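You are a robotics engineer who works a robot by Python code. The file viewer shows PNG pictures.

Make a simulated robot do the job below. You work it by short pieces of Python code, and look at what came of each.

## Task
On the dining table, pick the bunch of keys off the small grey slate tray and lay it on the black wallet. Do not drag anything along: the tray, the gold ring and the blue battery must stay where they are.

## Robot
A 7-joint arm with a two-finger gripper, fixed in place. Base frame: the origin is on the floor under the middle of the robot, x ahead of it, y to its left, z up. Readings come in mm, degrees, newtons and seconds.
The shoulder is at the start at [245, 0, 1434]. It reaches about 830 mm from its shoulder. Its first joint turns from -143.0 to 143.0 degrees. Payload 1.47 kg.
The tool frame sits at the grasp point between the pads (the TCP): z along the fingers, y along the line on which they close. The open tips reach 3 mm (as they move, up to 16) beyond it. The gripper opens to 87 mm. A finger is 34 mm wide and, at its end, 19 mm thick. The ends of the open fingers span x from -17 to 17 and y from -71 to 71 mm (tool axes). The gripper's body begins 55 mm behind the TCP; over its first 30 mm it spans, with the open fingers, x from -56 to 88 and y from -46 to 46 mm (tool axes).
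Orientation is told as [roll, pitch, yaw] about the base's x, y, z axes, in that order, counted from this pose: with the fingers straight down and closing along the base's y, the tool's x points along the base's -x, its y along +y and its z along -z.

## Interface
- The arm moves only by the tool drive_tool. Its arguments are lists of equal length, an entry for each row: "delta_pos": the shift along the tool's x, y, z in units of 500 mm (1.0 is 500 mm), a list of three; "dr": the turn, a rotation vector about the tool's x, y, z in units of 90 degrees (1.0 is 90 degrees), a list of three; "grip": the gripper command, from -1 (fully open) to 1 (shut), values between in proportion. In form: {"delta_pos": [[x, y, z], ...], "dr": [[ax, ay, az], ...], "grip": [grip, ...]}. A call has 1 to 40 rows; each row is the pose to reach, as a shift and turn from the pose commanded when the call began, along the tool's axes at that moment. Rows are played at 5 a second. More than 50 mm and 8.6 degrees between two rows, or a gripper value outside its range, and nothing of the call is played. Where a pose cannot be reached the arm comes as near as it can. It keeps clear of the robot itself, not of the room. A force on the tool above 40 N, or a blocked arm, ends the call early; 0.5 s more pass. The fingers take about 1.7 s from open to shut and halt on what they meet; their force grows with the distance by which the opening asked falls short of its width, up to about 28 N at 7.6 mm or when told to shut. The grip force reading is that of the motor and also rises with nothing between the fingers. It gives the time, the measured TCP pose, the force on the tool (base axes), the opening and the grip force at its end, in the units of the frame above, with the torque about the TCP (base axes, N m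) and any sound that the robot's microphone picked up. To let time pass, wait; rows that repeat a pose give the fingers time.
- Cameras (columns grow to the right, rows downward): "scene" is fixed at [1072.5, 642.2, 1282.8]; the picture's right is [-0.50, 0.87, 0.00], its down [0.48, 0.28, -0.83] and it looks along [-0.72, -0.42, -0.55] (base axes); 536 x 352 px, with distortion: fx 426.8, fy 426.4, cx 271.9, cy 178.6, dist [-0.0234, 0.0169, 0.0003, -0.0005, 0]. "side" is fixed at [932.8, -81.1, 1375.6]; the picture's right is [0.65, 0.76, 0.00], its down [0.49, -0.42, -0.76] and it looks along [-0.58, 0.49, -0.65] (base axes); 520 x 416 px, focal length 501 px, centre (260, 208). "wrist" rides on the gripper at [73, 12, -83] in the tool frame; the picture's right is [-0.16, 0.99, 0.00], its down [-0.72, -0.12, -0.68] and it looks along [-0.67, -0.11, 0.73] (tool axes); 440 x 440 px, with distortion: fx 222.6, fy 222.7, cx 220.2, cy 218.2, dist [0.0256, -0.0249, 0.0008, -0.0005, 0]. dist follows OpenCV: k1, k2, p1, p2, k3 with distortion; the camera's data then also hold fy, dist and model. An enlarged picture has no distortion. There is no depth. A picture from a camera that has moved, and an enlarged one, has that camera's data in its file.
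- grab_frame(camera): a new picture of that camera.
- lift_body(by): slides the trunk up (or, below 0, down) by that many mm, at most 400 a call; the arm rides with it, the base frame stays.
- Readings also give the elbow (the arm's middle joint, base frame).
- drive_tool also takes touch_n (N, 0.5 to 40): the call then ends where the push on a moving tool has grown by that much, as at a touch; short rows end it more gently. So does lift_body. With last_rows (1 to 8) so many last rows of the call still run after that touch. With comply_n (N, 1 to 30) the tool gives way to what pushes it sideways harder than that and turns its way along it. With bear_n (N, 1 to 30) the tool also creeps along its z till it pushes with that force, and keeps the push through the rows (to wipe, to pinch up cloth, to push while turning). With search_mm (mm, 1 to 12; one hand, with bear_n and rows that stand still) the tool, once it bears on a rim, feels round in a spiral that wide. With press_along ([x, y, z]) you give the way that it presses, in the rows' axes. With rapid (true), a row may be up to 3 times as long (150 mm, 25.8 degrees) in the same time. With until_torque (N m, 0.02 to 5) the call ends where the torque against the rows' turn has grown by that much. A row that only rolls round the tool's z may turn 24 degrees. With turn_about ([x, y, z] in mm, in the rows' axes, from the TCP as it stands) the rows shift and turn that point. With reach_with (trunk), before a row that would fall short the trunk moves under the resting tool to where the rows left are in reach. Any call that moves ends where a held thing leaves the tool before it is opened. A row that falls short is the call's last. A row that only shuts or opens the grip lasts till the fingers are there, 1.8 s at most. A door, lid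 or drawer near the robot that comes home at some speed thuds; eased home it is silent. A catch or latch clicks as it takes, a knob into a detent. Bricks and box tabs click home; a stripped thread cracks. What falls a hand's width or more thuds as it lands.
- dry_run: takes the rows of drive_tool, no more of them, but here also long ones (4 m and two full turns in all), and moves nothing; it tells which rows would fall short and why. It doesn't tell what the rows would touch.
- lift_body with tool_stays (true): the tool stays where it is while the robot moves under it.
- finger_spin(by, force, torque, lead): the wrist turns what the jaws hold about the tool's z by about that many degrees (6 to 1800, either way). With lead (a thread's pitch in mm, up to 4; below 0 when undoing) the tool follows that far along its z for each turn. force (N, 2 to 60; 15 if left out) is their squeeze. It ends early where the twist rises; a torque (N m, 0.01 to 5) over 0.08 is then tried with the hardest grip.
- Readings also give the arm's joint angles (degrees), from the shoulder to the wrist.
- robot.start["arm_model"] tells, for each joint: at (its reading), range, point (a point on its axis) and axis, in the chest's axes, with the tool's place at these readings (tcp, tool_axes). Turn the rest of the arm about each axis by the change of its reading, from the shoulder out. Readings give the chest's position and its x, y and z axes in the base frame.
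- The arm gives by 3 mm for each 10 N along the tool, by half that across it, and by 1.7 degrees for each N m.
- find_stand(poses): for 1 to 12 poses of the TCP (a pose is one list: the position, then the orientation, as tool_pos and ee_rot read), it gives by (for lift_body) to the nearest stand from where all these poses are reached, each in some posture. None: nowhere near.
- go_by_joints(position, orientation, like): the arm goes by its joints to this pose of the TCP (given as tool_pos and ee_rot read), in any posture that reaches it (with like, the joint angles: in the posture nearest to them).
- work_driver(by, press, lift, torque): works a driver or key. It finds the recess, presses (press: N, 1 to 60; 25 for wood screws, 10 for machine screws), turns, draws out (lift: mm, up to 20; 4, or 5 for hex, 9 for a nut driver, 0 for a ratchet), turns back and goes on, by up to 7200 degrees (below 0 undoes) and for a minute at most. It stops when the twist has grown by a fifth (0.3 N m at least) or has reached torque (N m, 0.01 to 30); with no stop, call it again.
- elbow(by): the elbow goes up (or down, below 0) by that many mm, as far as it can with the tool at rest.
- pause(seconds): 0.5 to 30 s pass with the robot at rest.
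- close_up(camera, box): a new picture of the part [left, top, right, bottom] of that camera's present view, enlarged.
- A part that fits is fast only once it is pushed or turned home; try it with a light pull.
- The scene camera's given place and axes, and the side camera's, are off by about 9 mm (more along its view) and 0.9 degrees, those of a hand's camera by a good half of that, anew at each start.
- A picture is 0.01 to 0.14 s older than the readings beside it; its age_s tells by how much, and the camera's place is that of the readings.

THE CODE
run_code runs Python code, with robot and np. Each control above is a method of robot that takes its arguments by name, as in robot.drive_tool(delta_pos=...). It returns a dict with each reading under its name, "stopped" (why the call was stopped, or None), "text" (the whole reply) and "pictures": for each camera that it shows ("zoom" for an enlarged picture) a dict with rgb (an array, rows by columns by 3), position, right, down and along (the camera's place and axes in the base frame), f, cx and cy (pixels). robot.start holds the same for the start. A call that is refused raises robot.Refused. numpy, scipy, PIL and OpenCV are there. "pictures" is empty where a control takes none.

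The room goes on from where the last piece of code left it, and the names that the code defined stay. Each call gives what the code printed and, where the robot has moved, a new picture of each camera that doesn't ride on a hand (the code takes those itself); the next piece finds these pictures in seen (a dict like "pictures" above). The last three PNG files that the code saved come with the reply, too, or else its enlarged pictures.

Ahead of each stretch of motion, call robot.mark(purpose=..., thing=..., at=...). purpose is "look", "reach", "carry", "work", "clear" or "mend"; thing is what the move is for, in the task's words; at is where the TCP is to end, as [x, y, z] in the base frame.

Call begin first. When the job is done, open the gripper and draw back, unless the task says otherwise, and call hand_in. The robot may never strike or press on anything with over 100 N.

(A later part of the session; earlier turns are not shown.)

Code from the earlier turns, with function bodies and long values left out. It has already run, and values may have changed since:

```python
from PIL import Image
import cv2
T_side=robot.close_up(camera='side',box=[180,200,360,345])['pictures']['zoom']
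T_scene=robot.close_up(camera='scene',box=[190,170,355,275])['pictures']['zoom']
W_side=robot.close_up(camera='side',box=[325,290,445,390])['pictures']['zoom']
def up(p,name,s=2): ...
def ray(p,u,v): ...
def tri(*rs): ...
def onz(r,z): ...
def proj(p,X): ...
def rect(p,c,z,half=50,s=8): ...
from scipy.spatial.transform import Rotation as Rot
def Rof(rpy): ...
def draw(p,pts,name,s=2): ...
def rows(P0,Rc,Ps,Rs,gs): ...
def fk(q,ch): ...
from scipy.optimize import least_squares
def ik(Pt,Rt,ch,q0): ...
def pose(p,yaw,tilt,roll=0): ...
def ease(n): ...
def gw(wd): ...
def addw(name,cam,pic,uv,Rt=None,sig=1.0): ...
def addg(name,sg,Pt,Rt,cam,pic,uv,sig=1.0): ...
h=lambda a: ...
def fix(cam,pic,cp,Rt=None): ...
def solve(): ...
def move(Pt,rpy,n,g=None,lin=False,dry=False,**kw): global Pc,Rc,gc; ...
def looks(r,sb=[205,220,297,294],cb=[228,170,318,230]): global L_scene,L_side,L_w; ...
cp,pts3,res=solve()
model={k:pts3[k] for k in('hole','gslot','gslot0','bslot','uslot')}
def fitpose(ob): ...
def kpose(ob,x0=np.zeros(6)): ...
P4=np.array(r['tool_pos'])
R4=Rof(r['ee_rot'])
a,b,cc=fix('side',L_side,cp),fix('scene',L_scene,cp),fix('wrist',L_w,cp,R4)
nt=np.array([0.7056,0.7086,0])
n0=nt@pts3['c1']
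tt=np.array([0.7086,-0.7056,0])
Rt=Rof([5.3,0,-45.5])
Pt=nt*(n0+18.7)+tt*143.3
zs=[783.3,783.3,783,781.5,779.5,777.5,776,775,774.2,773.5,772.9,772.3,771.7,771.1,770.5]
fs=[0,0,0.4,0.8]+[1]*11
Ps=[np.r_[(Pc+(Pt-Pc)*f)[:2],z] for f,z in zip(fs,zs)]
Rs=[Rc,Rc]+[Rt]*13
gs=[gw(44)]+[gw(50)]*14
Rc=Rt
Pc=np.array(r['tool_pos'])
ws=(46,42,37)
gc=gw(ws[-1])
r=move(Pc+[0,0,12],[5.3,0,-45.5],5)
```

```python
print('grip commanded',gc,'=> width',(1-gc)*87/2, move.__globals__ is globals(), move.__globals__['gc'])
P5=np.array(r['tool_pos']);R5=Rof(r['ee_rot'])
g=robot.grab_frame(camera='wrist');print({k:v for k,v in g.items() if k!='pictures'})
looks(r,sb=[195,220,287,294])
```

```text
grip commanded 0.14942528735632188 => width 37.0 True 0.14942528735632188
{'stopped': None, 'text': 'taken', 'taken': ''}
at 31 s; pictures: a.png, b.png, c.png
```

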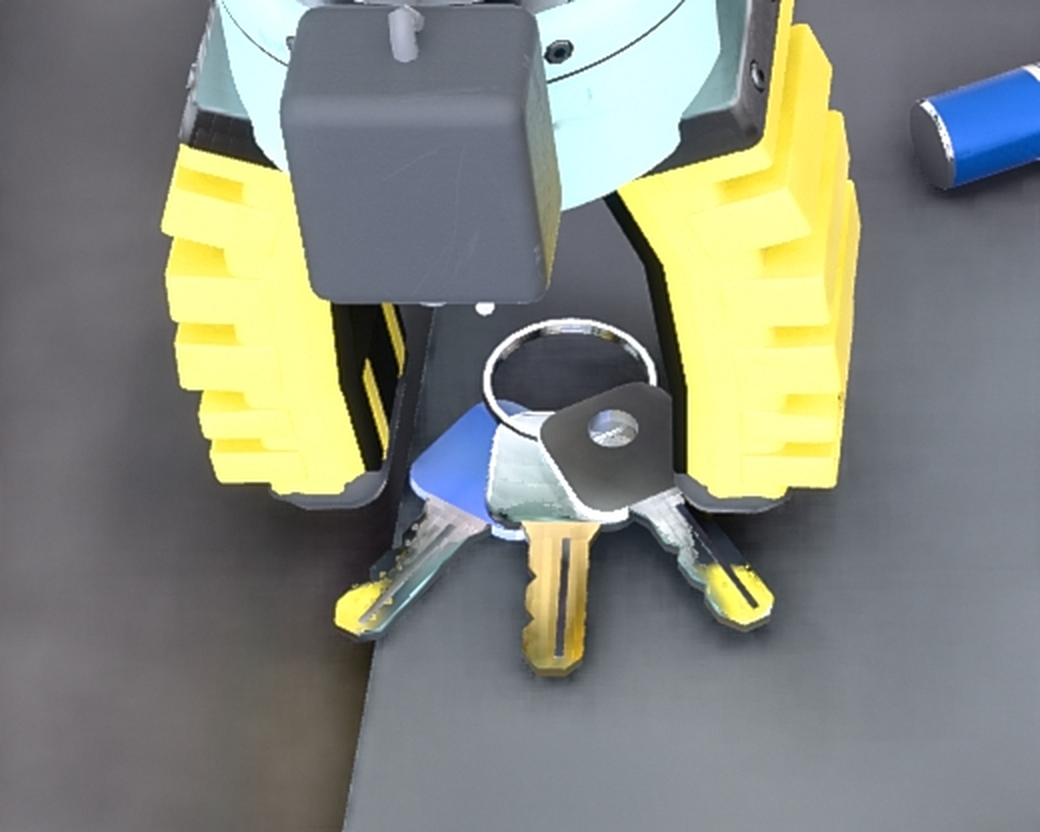

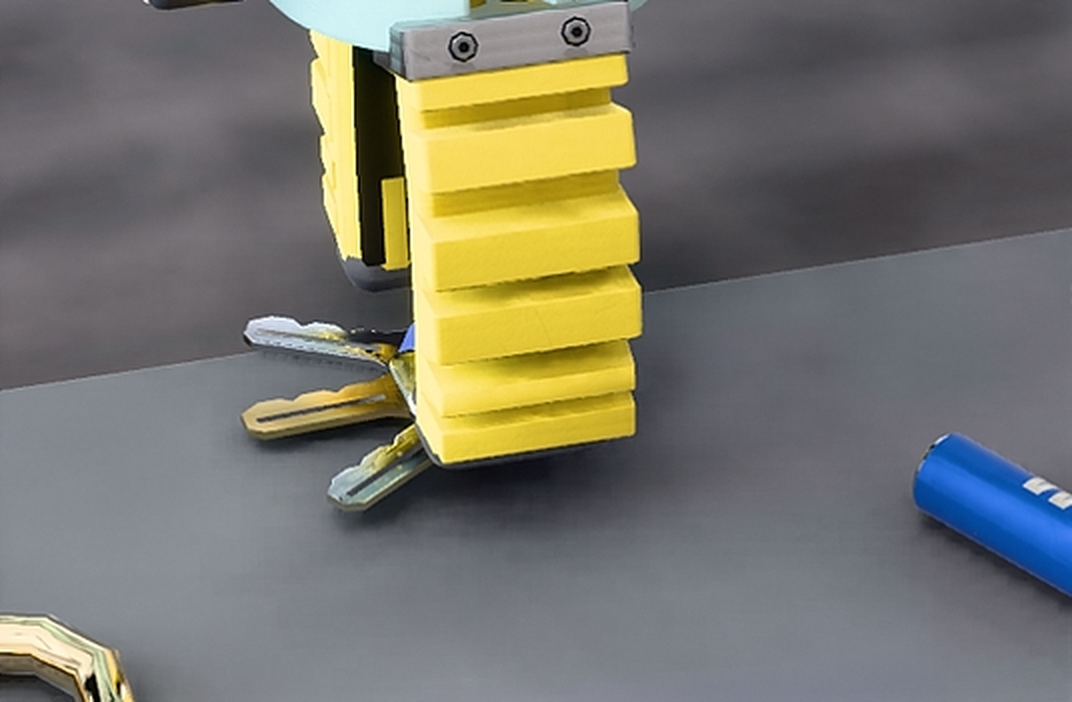

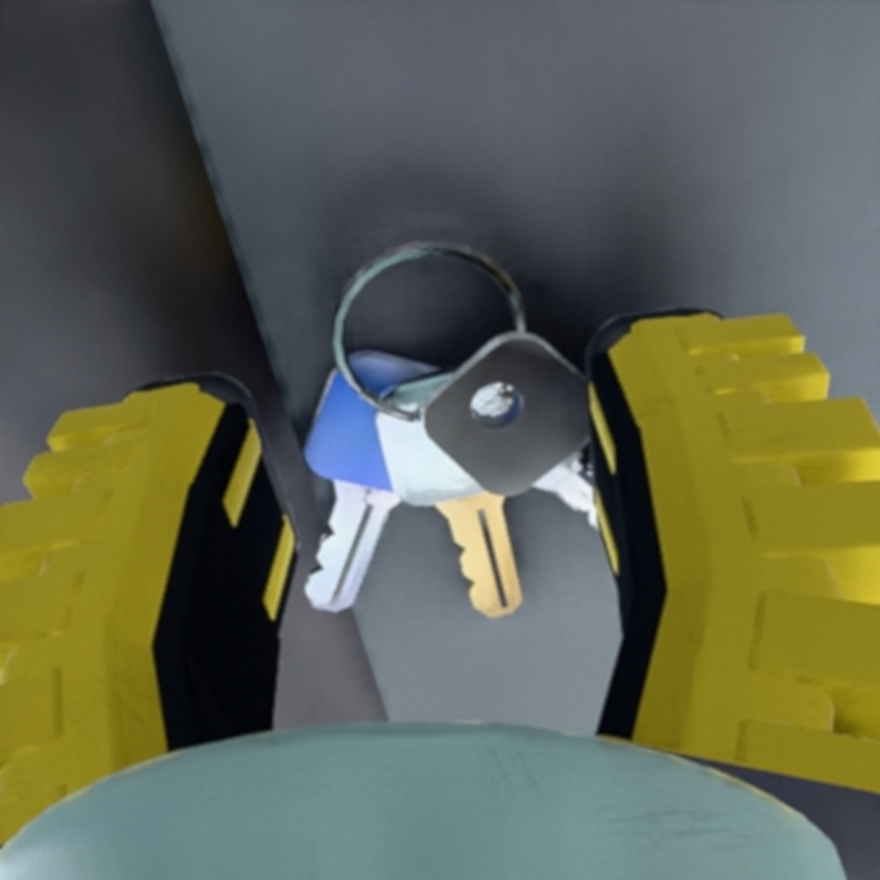

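```python
a,b,cc=fix('side',L_side,cp),fix('scene',L_scene,cp),fix('wrist',L_w,cp,R5)
ob=[(a,'hole',(613,428)),(a,'gslot',(559,655)),(a,'gslot0',(567,539)),(a,'bslot',(755,606)),(a,'uslot',(360,620)),(cc,'hole',(497,404)),(cc,'gslot',(503,606)),(cc,'gslot0',(480,510)),(b,'gslot',(257,421)),(b,'bslot',(350,494)),(cc,'ring',(430,246))]
Kp,Q=kpose(ob)
for k in('blkc','bluc'):v=Kp[k];print(k,v,round(nt@v-n0,1),round(tt@v,1))
d=Kp['blkc']-Kp['bluc'];print(np.degrees(np.arctan2(d[1],d[0]))-90)
mid=(Kp['blkc']+Kp['bluc'])/2
Pc=P5.copy();Rc=R5.copy();Rt=Rof([5.3,0,-44])
Pt=nt*(n0+20.2)+tt*(tt@mid-3.5);Pt[2]=769.3
robot.mark(purpose='mend',thing='bunch of keys',at=[Pt[0],Pt[1],771.3])
print(Pt)
zs=[781.5,781.5,781,779.5,777.5,775.5,774,773,772.2,771.6,771,770.4,769.8,769.3]
fs=[0,0,0.4,0.8]+[1]*10
Ps=[np.r_[(Pc+(Pt-Pc)*f)[:2],z] for f,z in zip(fs,zs)]
Rs=[Rc,Rc]+[Rt]*12
gs=[gw(47)]+[gw(52)]*13
r=robot.drive_tool(**rows(Pc,Rc,Ps,Rs,gs),touch_n=1.8);Rc=Rt;gc=gs[-1];Pc=np.array(r['tool_pos'])
print(r['text']);looks(r,sb=[195,220,287,294])
print(nt@Pc-n0,tt@Pc)
```

```text
rms 5.750817219316824 x [-7.8 -6.3  0.4  2.1  1.3 -0.7]
blkc [492.  289.4 760.9] 47.0 144.4
bluc [460.5 255.9 755.3] 1.1 145.8
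-43.21442783504668
[471.  272.4 769.3]
time: 34.4
tool_pos: [471.7, 273.4, 772.1]
ee_rot: [5.1, -0.2, -44.4]
contact_force: [-1.6, 0.2, 1.0]
ft_torque: [0.01, 0.02, 0.03]
width: 52.6
gripper_force: 4.0
joint angles: [-31.1, 5.9, -30.1, 25.1, -61.5, -35.9, 66.5]
elbow: [306.8, 198.7, 961.4]
joints allow a turn about the tool's z of: [100.0, -240.0]
trunk travel left (down, up): [-547.0, 693.0]
chest position: [-0.7, -0.4, 1172.0]
chest axes: [[1.0, 0.0, 0.0], [0.0, 1.0, 0.0], [0.0, 0.0, 1.0]]
stopped in row 13: the force on the tool changed by as much as was asked; the commanded pose now lies on the row's line, as far along as the tool got
21.388039563764153 141.33558000000002
at 34 s; pictures: scene, side, a.png, b.png, c.png
```

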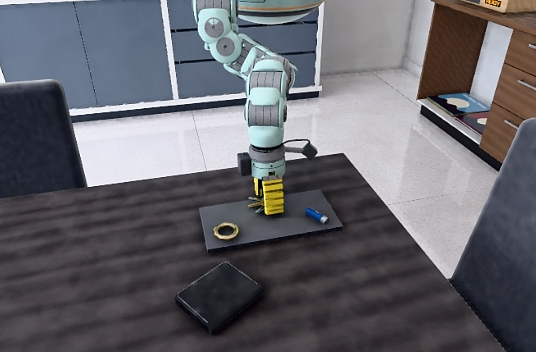

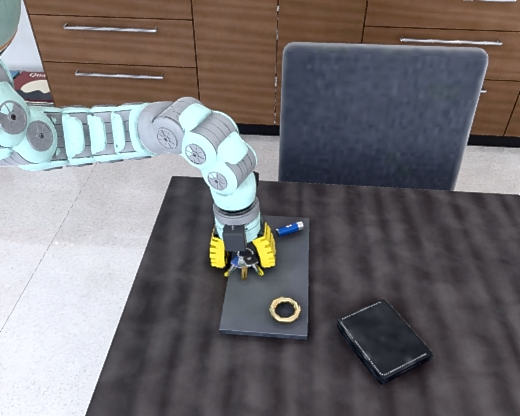

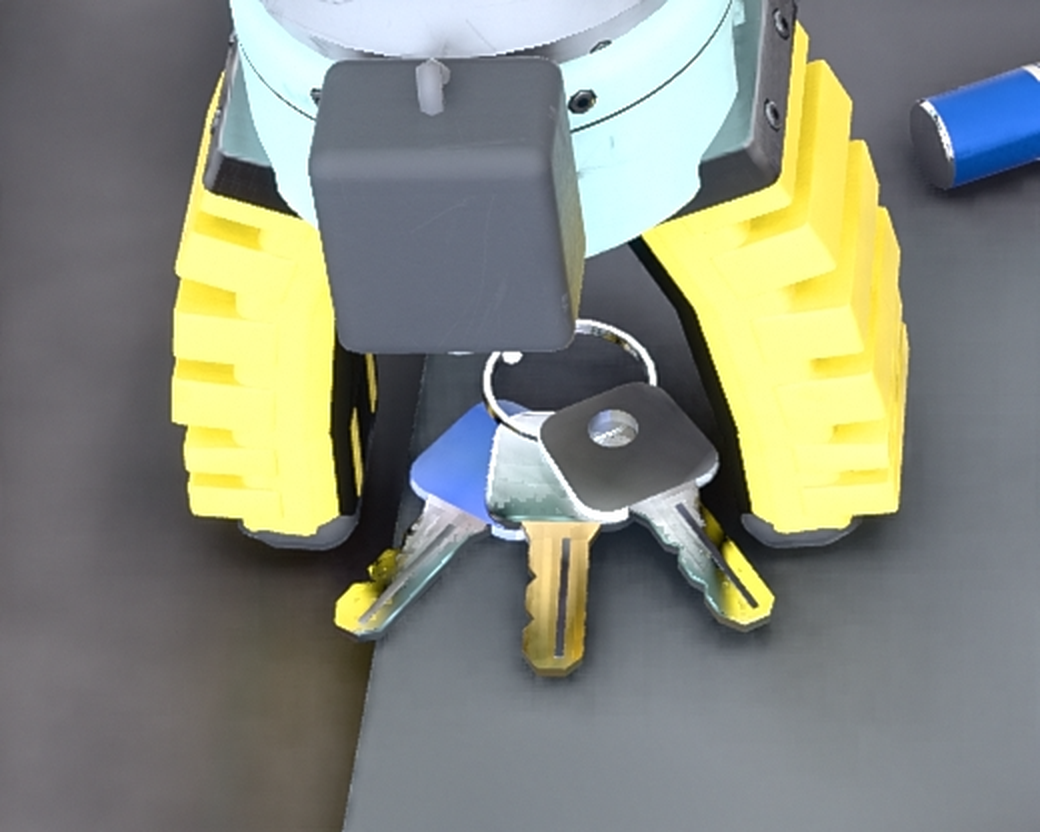

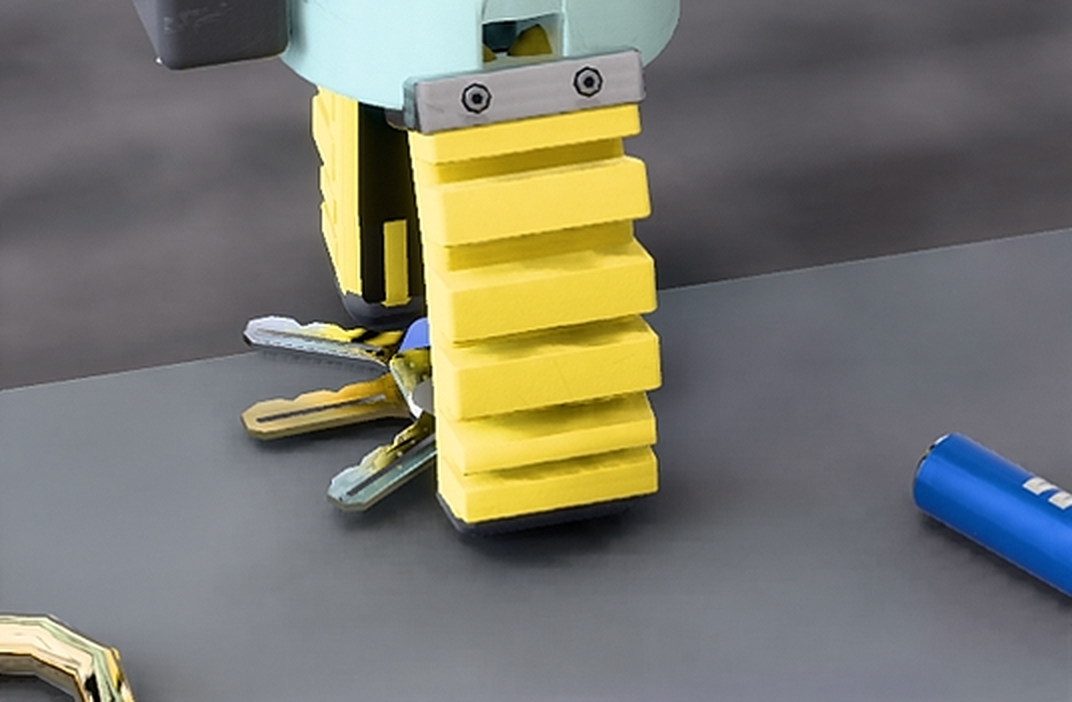

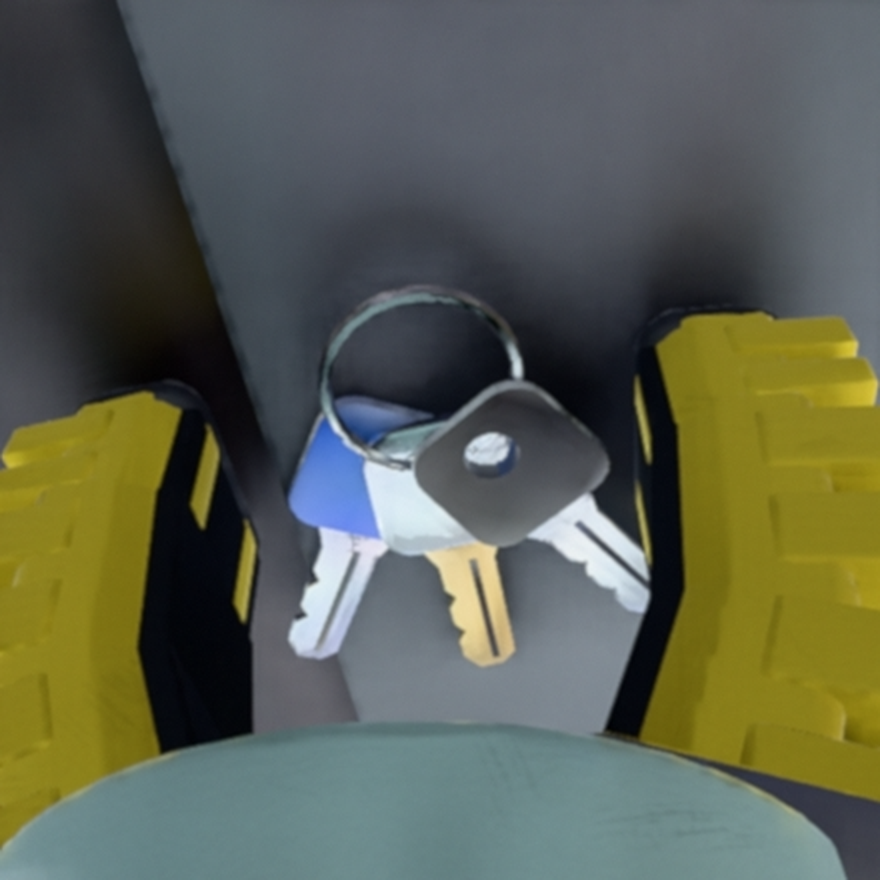

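```python
robot.mark(purpose='reach',thing='bunch of keys',at=Pc.tolist())
ws=(47,43,38)
r=robot.drive_tool(delta_pos=[[0,0,0]]*3,dr=[[0,0,0]]*3,grip=[gw(x) for x in ws]);gc=gw(ws[-1])
print(r['text'])
Wprev=robot.close_up(camera='wrist',box=[110,80,330,300])['pictures']['zoom']
if r['gripper_force']>13:
    robot.mark(purpose='carry',thing='bunch of keys',at=(Pc+[0,0,14]).tolist())
    r=move(Pc+[0,0,14],[5.3,0,-44],5)
looks(r,sb=[195,220,287,294])
```

```text
time: 35.8
tool_pos: [471.0, 274.4, 774.5]
ee_rot: [5.1, -0.2, -44.4]
contact_force: [-1.0, -1.2, 5.3]
mean force: [-0.11, -0.2, 2.31]
ft_torque: [-0.08, -0.01, -0.08]
width: 41.9
gripper_force: 19.8
joint angles: [-31.5, 5.9, -30.2, 25.2, -61.8, -36.0, 66.5]
elbow: [305.8, 201.1, 965.7]
joints allow a turn about the tool's z of: [100.0, -240.0]
trunk travel left (down, up): [-547.0, 693.0]
chest position: [-0.5, -0.3, 1172.1]
chest axes: [[1.0, 0.0, 0.0003], [0.0, 1.0, 0.0001], [-0.0003, -0.0001, 1.0]]
None
time: 37.0
tool_pos: [471.5, 272.3, 786.7]
ee_rot: [5.4, -0.1, -44.0]
contact_force: [-0.2, -0.1, -0.9]
ft_torque: [0.01, 0.02, -0.01]
width: 41.4
gripper_force: 14.6
joint angles: [-33.4, 6.4, -30.1, 26.0, -63.0, -37.0, 64.9]
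elbow: [307.2, 202.6, 970.3]
joints allow a turn about the tool's z of: [100.0, -240.0]
trunk travel left (down, up): [-547.0, 693.0]
chest position: [-0.7, -0.4, 1172.0]
chest axes: [[1.0, 0.0, -0.0001], [0.0, 1.0, 0.0], [0.0001, 0.0, 1.0]]
at 37 s; pictures: scene, side, a.png, b.png, c.png
```

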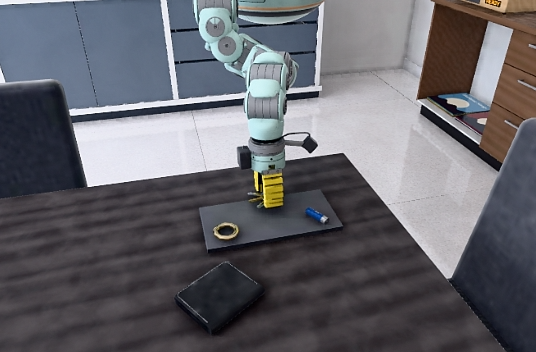

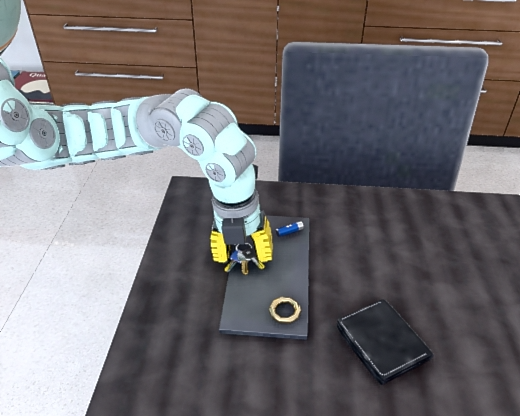

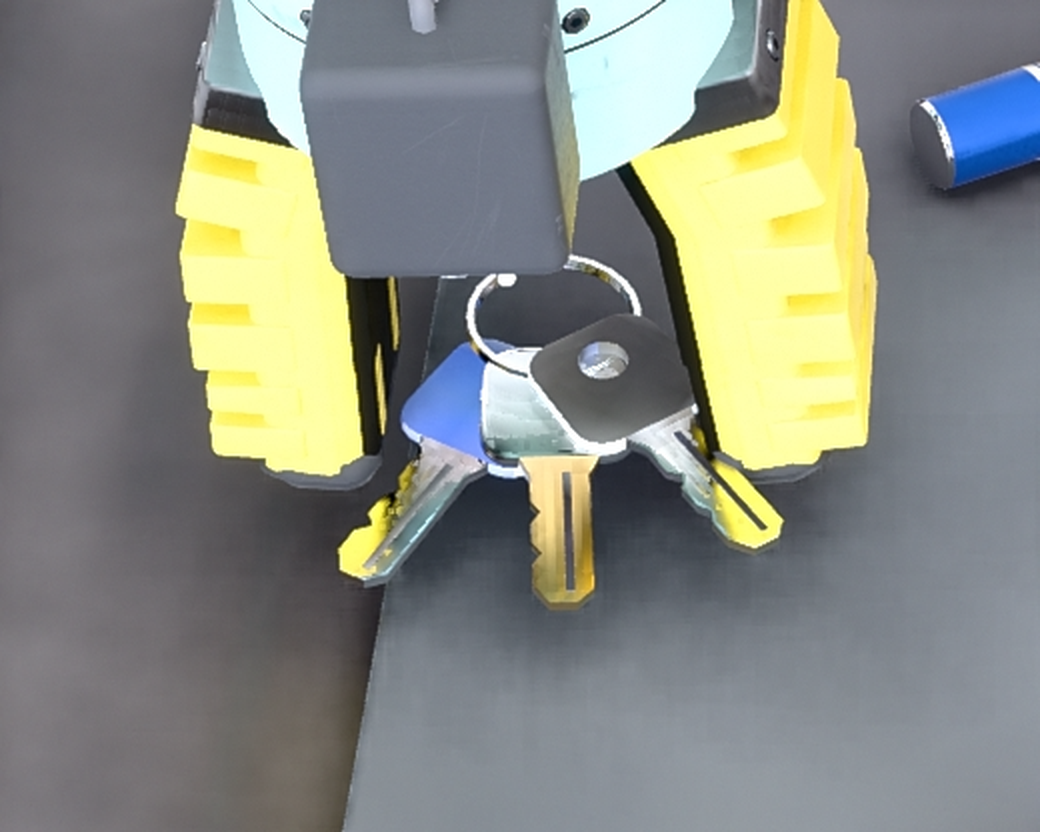

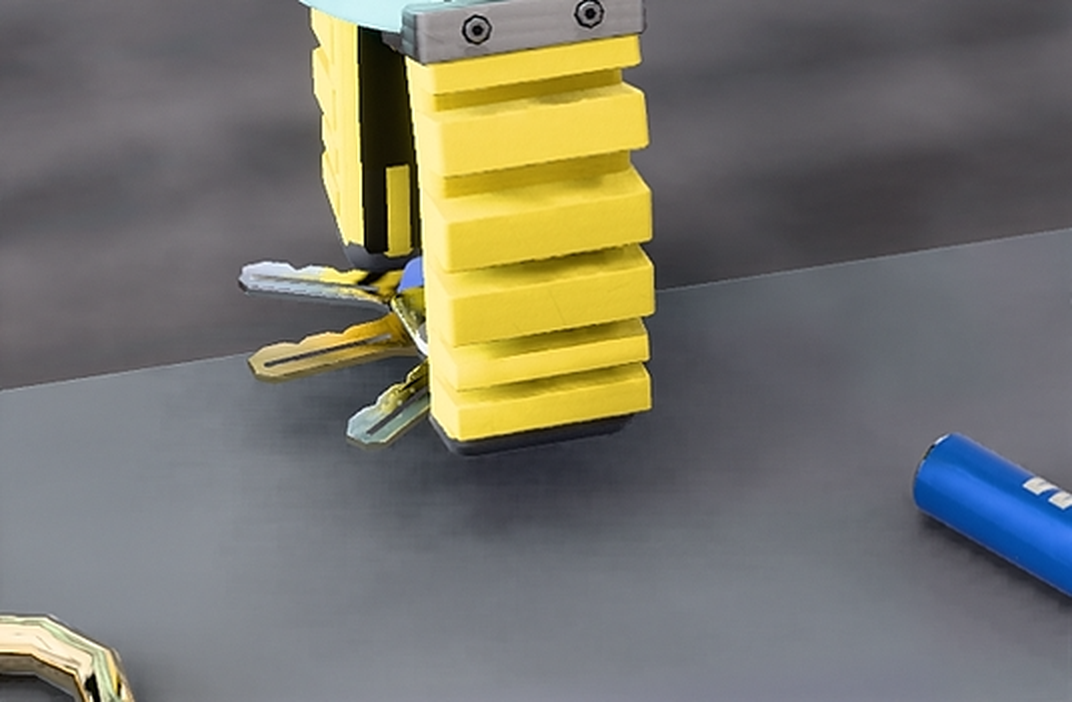

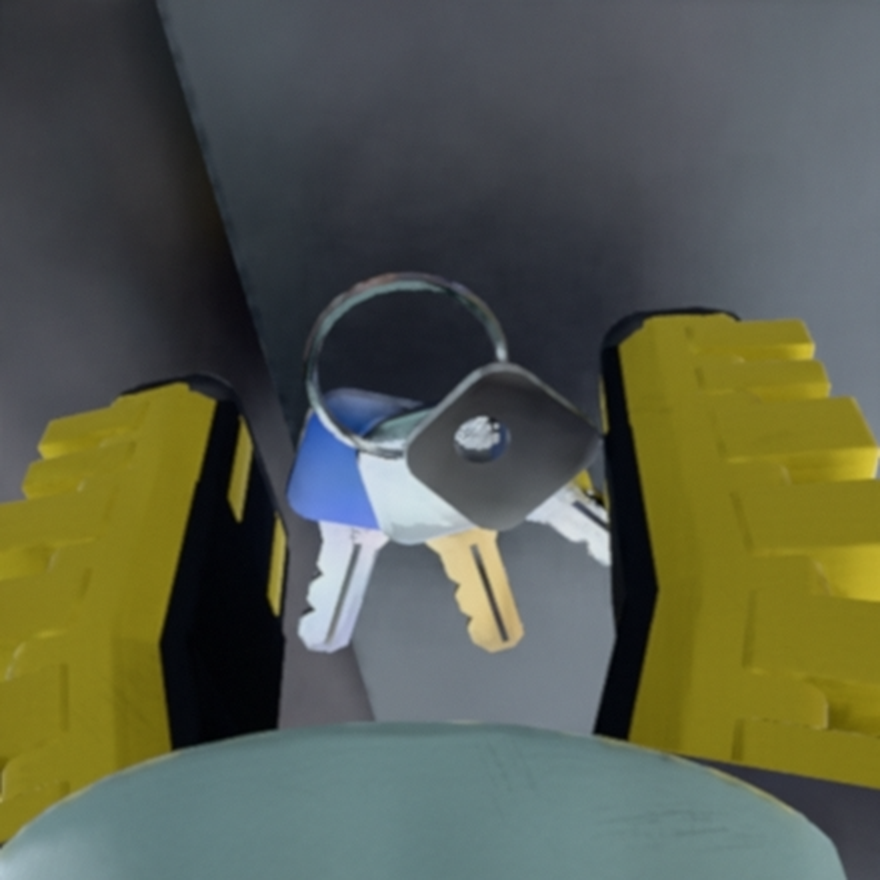

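```python
P6=np.array(r['tool_pos']);R6=Rof(r['ee_rot'])
a,b,cc=fix('side',L_side,cp),fix('scene',L_scene,cp),fix('wrist',L_w,cp,R6)
ob=[(a,'hole',(604,360)),(a,'gslot',(571,589)),(a,'gslot0',(567,473)),(a,'bslot',(763,528)),(a,'uslot',(366,566)),(cc,'hole',(483,439)),(cc,'gslot',(506,640)),(cc,'gslot0',(476,544)),(cc,'uslot',(328,641)),(b,'gslot',(265,364)),(b,'bslot',(366,433)),(cc,'ring',(402,277))]
Kp,Q=kpose(ob)
Kt={k:R6.T@(v-P6) for k,v in Kp.items()}
for k,v in Kt.items():print(k,v)
Wl=L_w
W2=robot.close_up(camera='wrist',box=[110,80,330,300])['pictures']['zoom']
Image.fromarray(np.hstack([Wprev['rgb'],Wl['rgb'],W2['rgb']])).save('a.png')
Wc=np.array([onz(ray(fix('side',W_side,cp),u/2,v/2),761.5) for u,v in[(125,243),(510,76),(925,540),(512,742)]]);wc=Wc.mean(0);print(Wc,wc)
wl=(Wc[3]-Wc[0]+Wc[2]-Wc[1]);wl/=np.linalg.norm(wl);wsd=np.array([-wl[1],wl[0],0])
for rpy in ([2,-19,25],[2,-20,15],[4,-19,15],[5,-19,5],[5,-20,0]):
    Rt=Rof(rpy);pp=np.array([Rt@Kt[k] for k in('ring','gtip','btip','utip','blkc','bluc')])
    l=pp@wl;sd=pp@wsd;cen=wl*(l.max()+l.min())/2+wsd*(sd.max()+sd.min())/2
    T=wc-cen-wl*4
    print(rpy,T,'ext',np.ptp(l).round(),np.ptp(sd).round(),'z',pp[:,2])
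    for z in (825,840,855):
        print('  ',z,robot.dry_run(**rows(Pc,Rc,[[490,280,805],[600,315,825],[T[0],T[1],z]],[Rc,Rof([4,-10,-15]),Rt],[gc]*3))['text'][:120])
```

```text
rms 6.675763611210747 x [-7.5 -5.5 14.3  1.7  1.3  3.2]
hole [ 3.  9. 13.]
gslot [-40.7   6.   16.6]
gslot0 [-17.8   4.2  16. ]
bslot [-30.4  33.2  15.8]
uslot [-34.8 -23.3  16.3]
blkc [-1.1 25.  14.4]
bluc [ -4.9 -21.1  15.6]
ring [28.8 -1.1 15.2]
gtip [-43.2   4.9  16.6]
btip [-33.   34.2  16. ]
utip [-35.8 -26.8  16.1]
[[658.6 301.8 761.5]
 [678.4 384.2 761.5]
 [786.4 360.2 761.5]
 [765.9 277.8 761.5]] [722.3 331.  761.5]
[2, -19, 25] [700.  317.8 761.5] ext 65.0 64.0 z [-23.7  -1.5  -3.3  -4.4 -12.5 -13.8]
   825 every row is in reach
   840 every row is in reach
   855 every row is in reach
[2, -20, 15] [701.1 318.3 761.5] ext 66.0 61.0 z [-24.1  -0.7  -2.6  -3.7 -12.4 -13.7]
   825 every row is in reach
   840 every row is in reach
   855 every row is in reach
[4, -19, 15] [701.3 317.9 761.5] ext 67.0 61.0 z [-23.8  -1.3  -2.1  -5.3 -11.6 -14.5]
   825 every row is in reach
   840 every row is in reach
   855 every row is in reach
[5, -19, 5] [703.4 320.4 761.5] ext 67.0 60.0 z [-23.8  -1.2  -1.5  -5.7 -11.2 -14.8]
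   825 every row is in reach
   840 every row is in reach
   855 every row is in reach
[5, -20, 0] [704.4 322.  761.5] ext 66.0 59.0 z [-24.1  -0.4  -0.9  -5.  -11.1 -14.6]
   825 every row is in reach
   840 every row is in reach
   855 every row is in reach
at 37 s; pictures: scene, side, a.png
```

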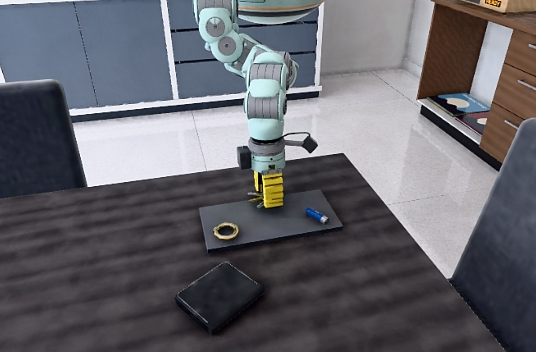

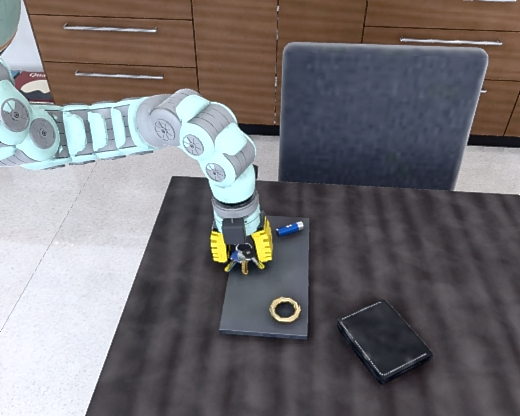

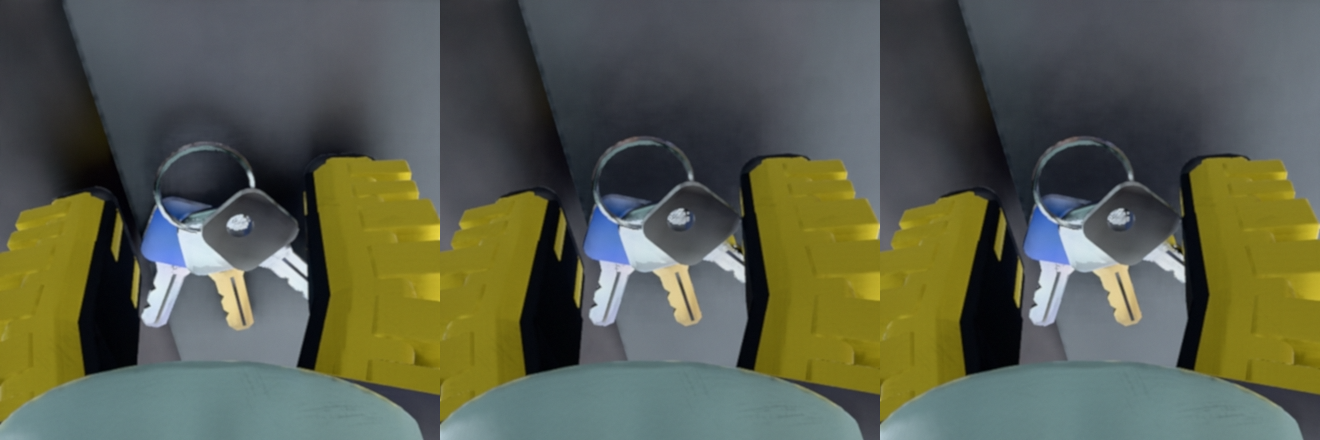

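```python
for z in (786,815,830,845):
  for tilt in (14,15,16,17,18,20,23,26):
    o=[robot.dry_run(**rows(Pc,Rc,[[490,280,805],[600,315,825],[701,319,z]],[Rc,Rof([4,-10,-15]),Rof([2,-tilt,yaw])],[gc]*3))['text'].startswith('every') for yaw in (10,22)]
    print(z,tilt,o)
    if all(o):break
```

```text
786 14 [False, False]
786 15 [False, False]
786 16 [False, False]
786 17 [False, False]
786 18 [False, False]
786 20 [True, True]
815 14 [False, False]
815 15 [False, False]
815 16 [False, True]
815 17 [True, True]
830 14 [False, False]
830 15 [False, True]
830 16 [True, True]
845 14 [False, True]
845 15 [True, True]
at 37 s; pictures: scene, side
```

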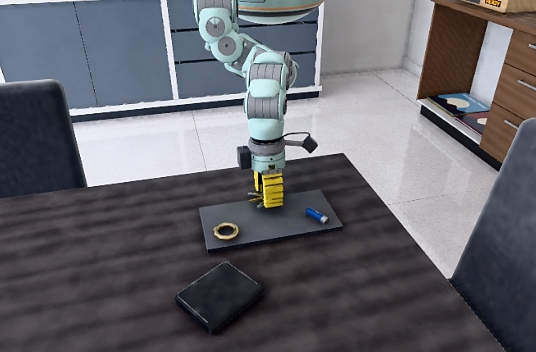

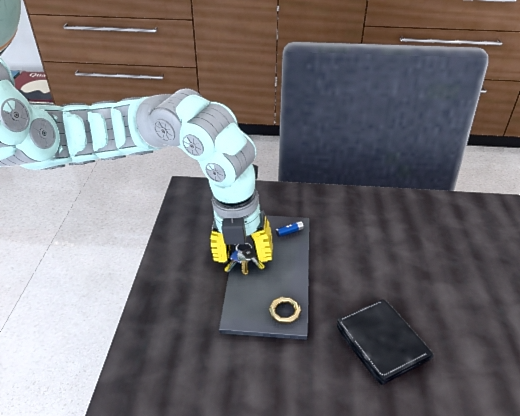

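```python
B=np.array([Pc,[490,292,830],[600,335,828],[701,319,822.]])
e=ease(18)
Ps=[(1-t)**3*B[0]+3*t*(1-t)**2*B[1]+3*t*t*(1-t)*B[2]+t**3*B[3] for t in e]
r0_,r1_=np.array([5.3,0,-44]),np.array([1,-17,18])
Rs=[Rof(r0_+(r1_-r0_)*t) for t in e]
rw=rows(Pc,Rc,Ps,Rs,[gc]*18)
d=robot.dry_run(**rw)['text'];print(d)
if d.startswith('every'):
    robot.mark(purpose='carry',thing='bunch of keys',at=[701,319,788])
    r=robot.drive_tool(**rw);Pc=B[3].copy();Rc=Rs[-1];print(r['text'])
    looks(r,sb=[310,275,445,390],cb=[160,230,300,340])
```

```text
every row is in reach
time: 39.5
tool_pos: [569.0, 311.9, 824.4]
ee_rot: [2.9, -9.4, -9.9]
contact_force: [0.1, 0.4, -0.3]
ft_torque: [0.01, -0.02, -0.03]
width: 39.6
gripper_force: 3.9
joint angles: [-13.4, 14.6, -29.1, 15.2, -48.1, -35.4, 48.2]
elbow: [407.9, 207.5, 1008.4]
joints allow a turn about the tool's z of: [120.0, -220.0]
trunk travel left (down, up): [-547.0, 693.0]
chest position: [-0.9, -0.5, 1172.2]
chest axes: [[1.0, -0.0001, -0.0003], [0.0001, 1.0, -0.0001], [0.0003, 0.0001, 1.0]]
stopped in row 10: the held thing left the tool; the commanded pose is now the measured one
at 39 s; pictures: scene, side, a.png, b.png, c.png
```

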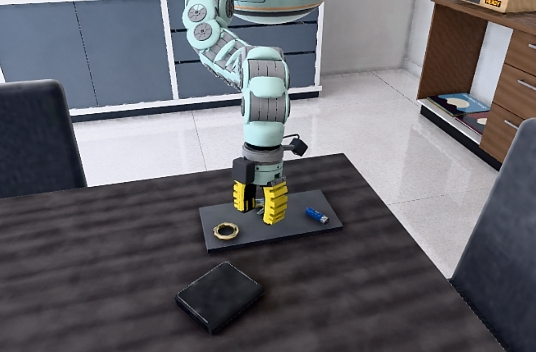

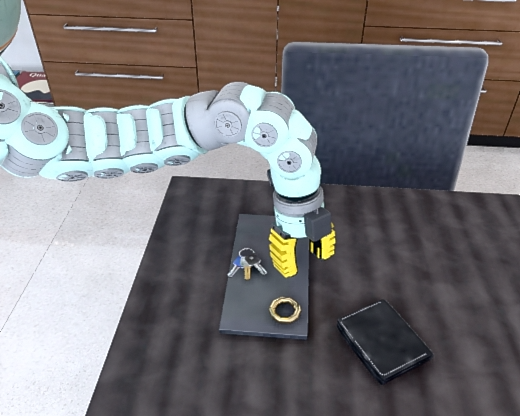

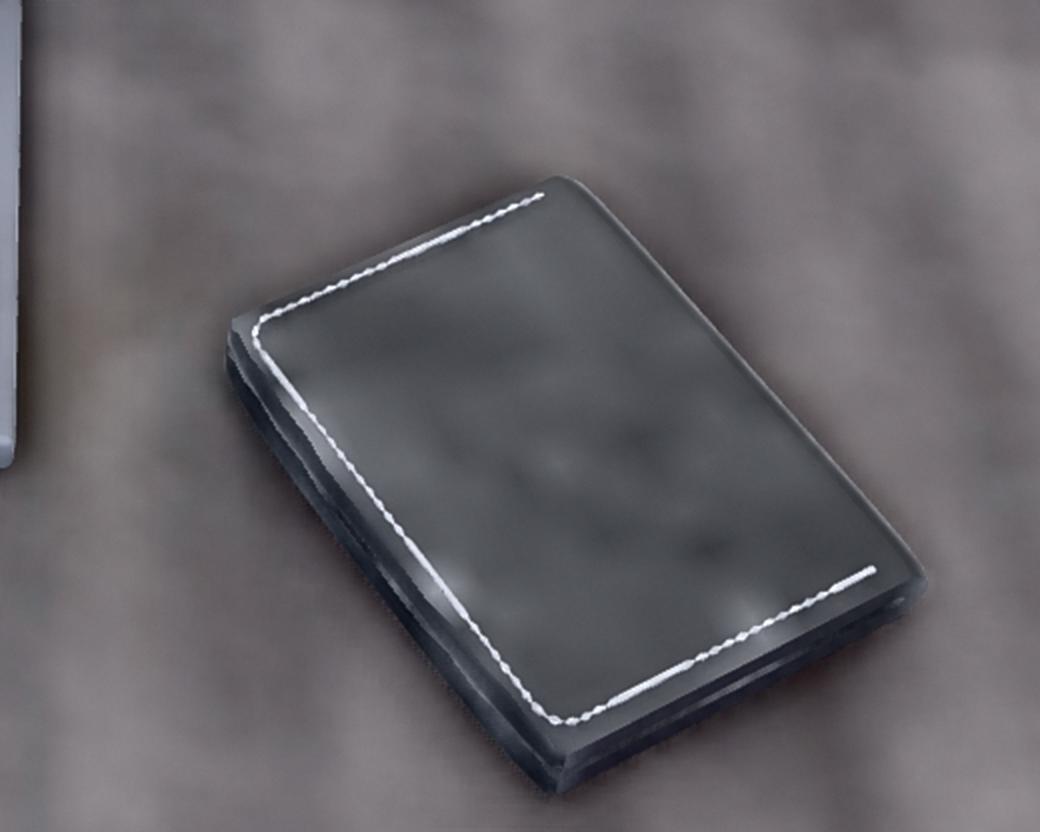

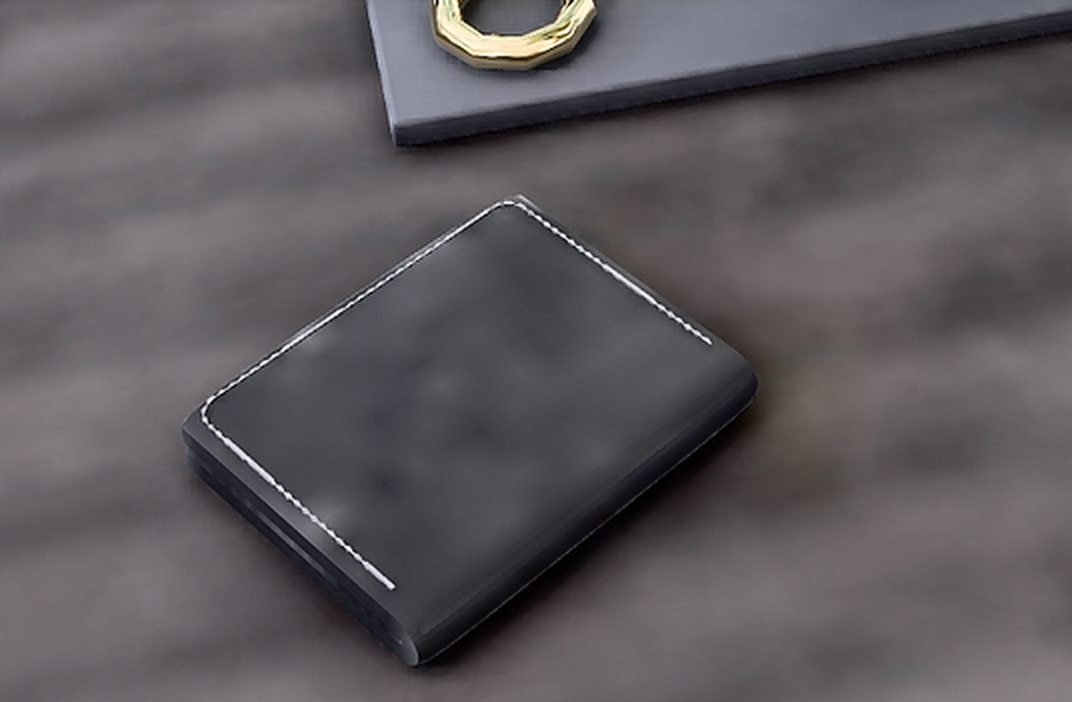

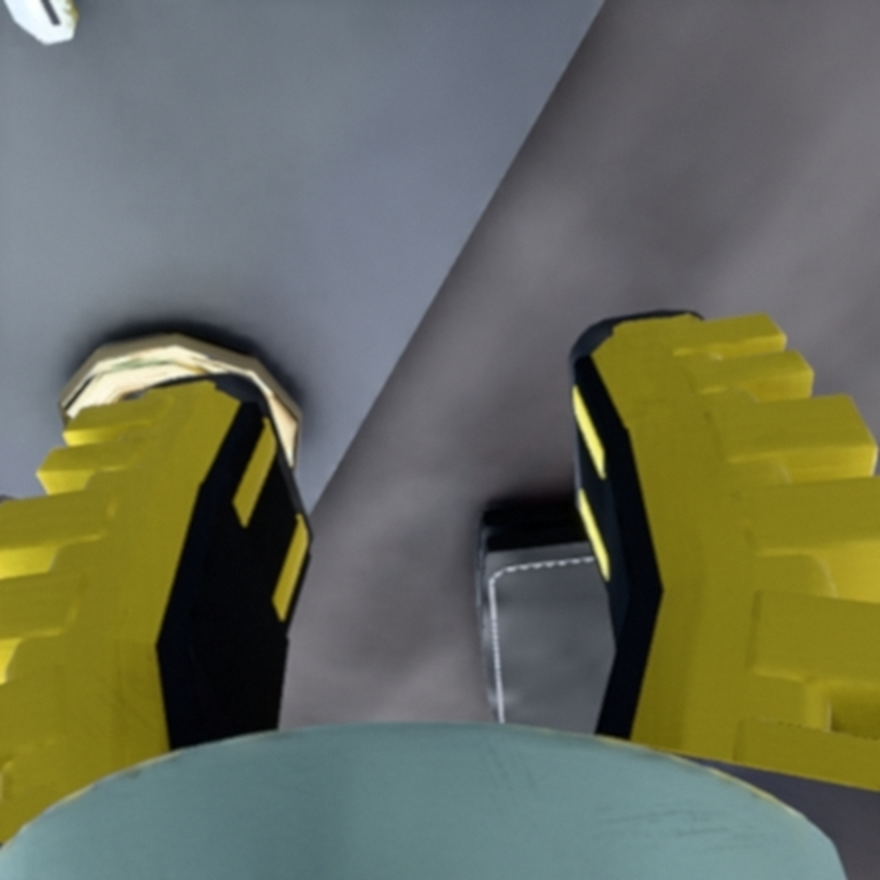

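```python
P7=np.array(r['tool_pos']);R7=Rof(r['ee_rot']);Pc=P7.copy();Rc=R7.copy()
K2=robot.close_up(camera='side',box=[215,230,290,295])['pictures']['zoom'];up(K2,'a.png')
K2w=robot.close_up(camera='wrist',box=[0,0,160,160])['pictures']['zoom'];up(K2w,'b.png')
T2=robot.close_up(camera='side',box=[180,200,360,345])['pictures']['zoom']
T3=robot.close_up(camera='scene',box=[190,170,355,275])['pictures']['zoom']
im=Image.new('RGB',(1056,416));im.paste(Image.fromarray(cv2.addWeighted(T2['rgb'],.5,T_side['rgb'],.5,0)),(0,0));im.paste(Image.fromarray(cv2.addWeighted(T3['rgb'],.5,T_scene['rgb'],.5,0)),(520,0));im.save('c.png')
```

```text
at 39 s; pictures: a.png, b.png, c.png
```

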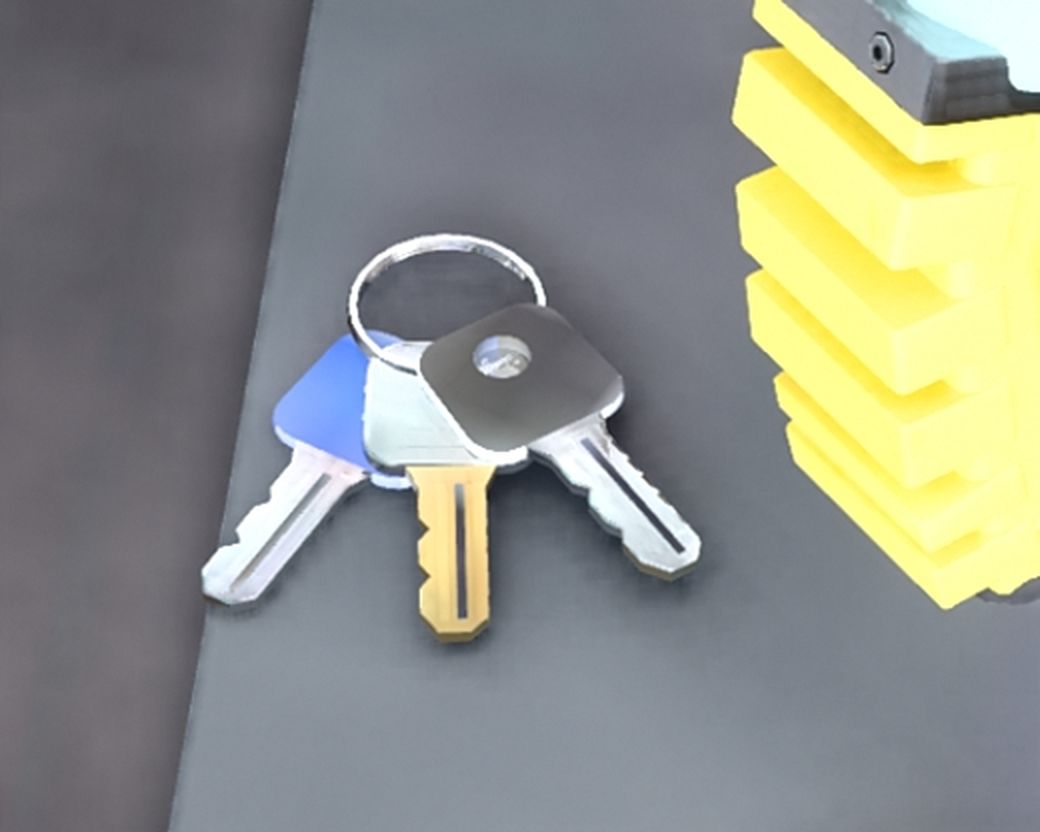

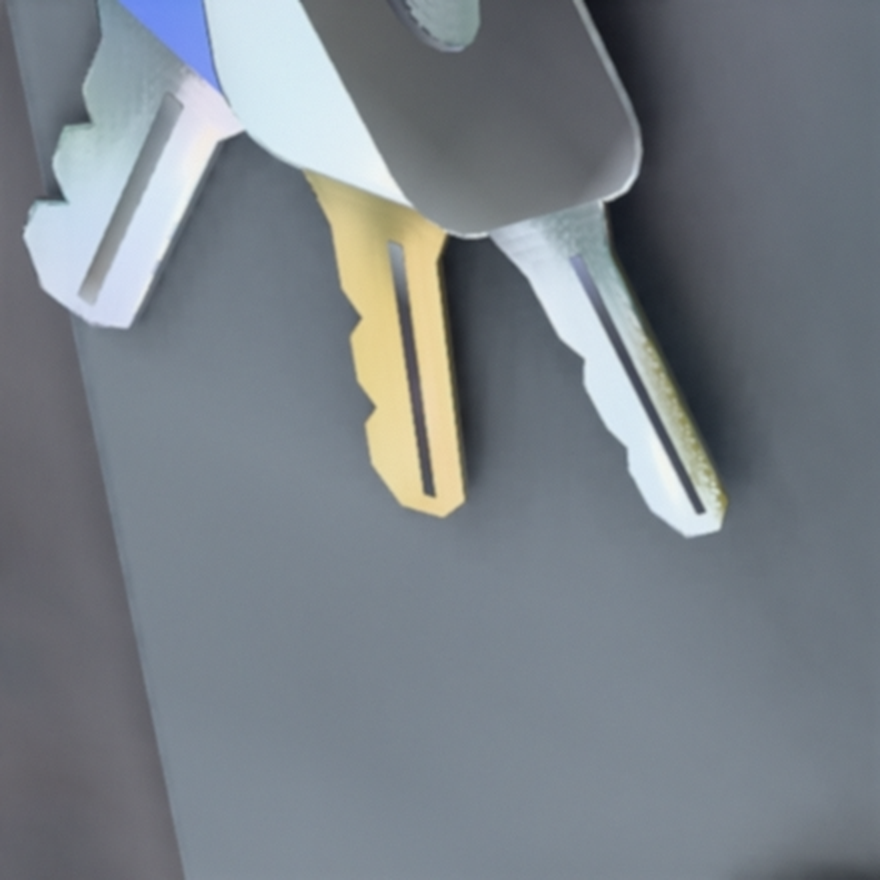

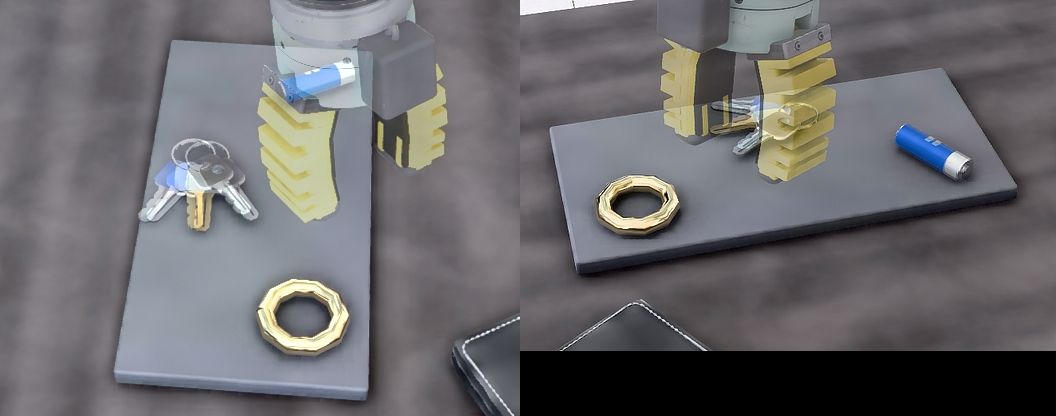

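```python
a,cc=fix('side',K2,cp),fix('wrist',K2w,cp,R7)
ob=[(a,'hole',(502,357)),(a,'gslot',(463,618)),(a,'gslot0',(460,485)),(a,'bslot',(681,550)),(a,'uslot',(235,586)),(a,'ring',(448,235))]
def kflat(ob):
    f,c0=fitpose(ob);so=least_squares(lambda y:f(np.array([y[0],y[1],0,0,0,y[2]])),np.zeros(3));y=so.x
    print('rms',np.sqrt(np.mean(so.fun**2)),y);Q=Rot.from_rotvec([0,0,y[2]],degrees=True).as_matrix()
    return {k:Q@(v-c0)+c0+[y[0],y[1],0] for k,v in model.items()}
Kp=kflat(ob)
for k in('blkc','bluc'):v=Kp[k];print(k,v,round(nt@v-n0,1),round(tt@v,1))
mid=(Kp['blkc']+Kp['bluc'])/2
G=nt*(n0+21.3)+tt*(tt@mid-4);G[2]=772;print(G)
robot.mark(purpose='mend',thing='bunch of keys',at=G.tolist())
Pt=np.r_[G[:2],786]
B=np.array([Pc,[520,295,818],[G[0],G[1],812],Pt])
e=ease(12)
Ps=[(1-t)**3*B[0]+3*t*(1-t)**2*B[1]+3*t*t*(1-t)*B[2]+t**3*B[3] for t in e]
r0_,r1_=np.array(r['ee_rot']),np.array([5.3,0,-43.5])
Rs=[Rof(r0_+(r1_-r0_)*min(1,t*1.1)) for t in e]
gs=[gw(40+17.5*min(1,t*1.5)) for t in e]
rw=rows(Pc,Rc,Ps,Rs,gs)
d=robot.dry_run(**rw)['text'];print(d)
if d.startswith('every'):
    r=robot.drive_tool(**rw);Pc=Pt;Rc=Rs[-1];gc=gs[-1];print(r['text'])
    looks(r,sb=[195,220,287,294]);p=np.array(r['tool_pos']);print(nt@p-n0,tt@p)
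```

```text
rms 1.5822731264492023 [-5.4 -2.9  4. ]
blkc [492.2 293.1 759.7] 49.8 142.0
bluc [463.8 257.  754.6] 4.2 147.3
[471.1 273.8 772. ]
every row is in reach
time: 42.2
tool_pos: [471.4, 274.5, 785.4]
ee_rot: [5.5, -0.1, -43.5]
contact_force: [-0.8, 0.7, 0.5]
ft_torque: [0.0, -0.01, -0.01]
width: 58.0
gripper_force: 3.7
joint angles: [-32.6, 6.4, -30.8, 25.7, -63.8, -36.6, 64.5]
elbow: [305.7, 205.0, 976.0]
joints allow a turn about the tool's z of: [100.0, -240.0]
trunk travel left (down, up): [-547.0, 693.0]
chest position: [-0.7, -0.4, 1171.6]
chest axes: [[1.0, 0.0, 0.0], [0.0, 1.0, 0.0], [0.0, 0.0, 1.0]]
21.955819563764123 140.34684000000001
at 42 s; pictures: scene, side, a.png, b.png, c.png
```

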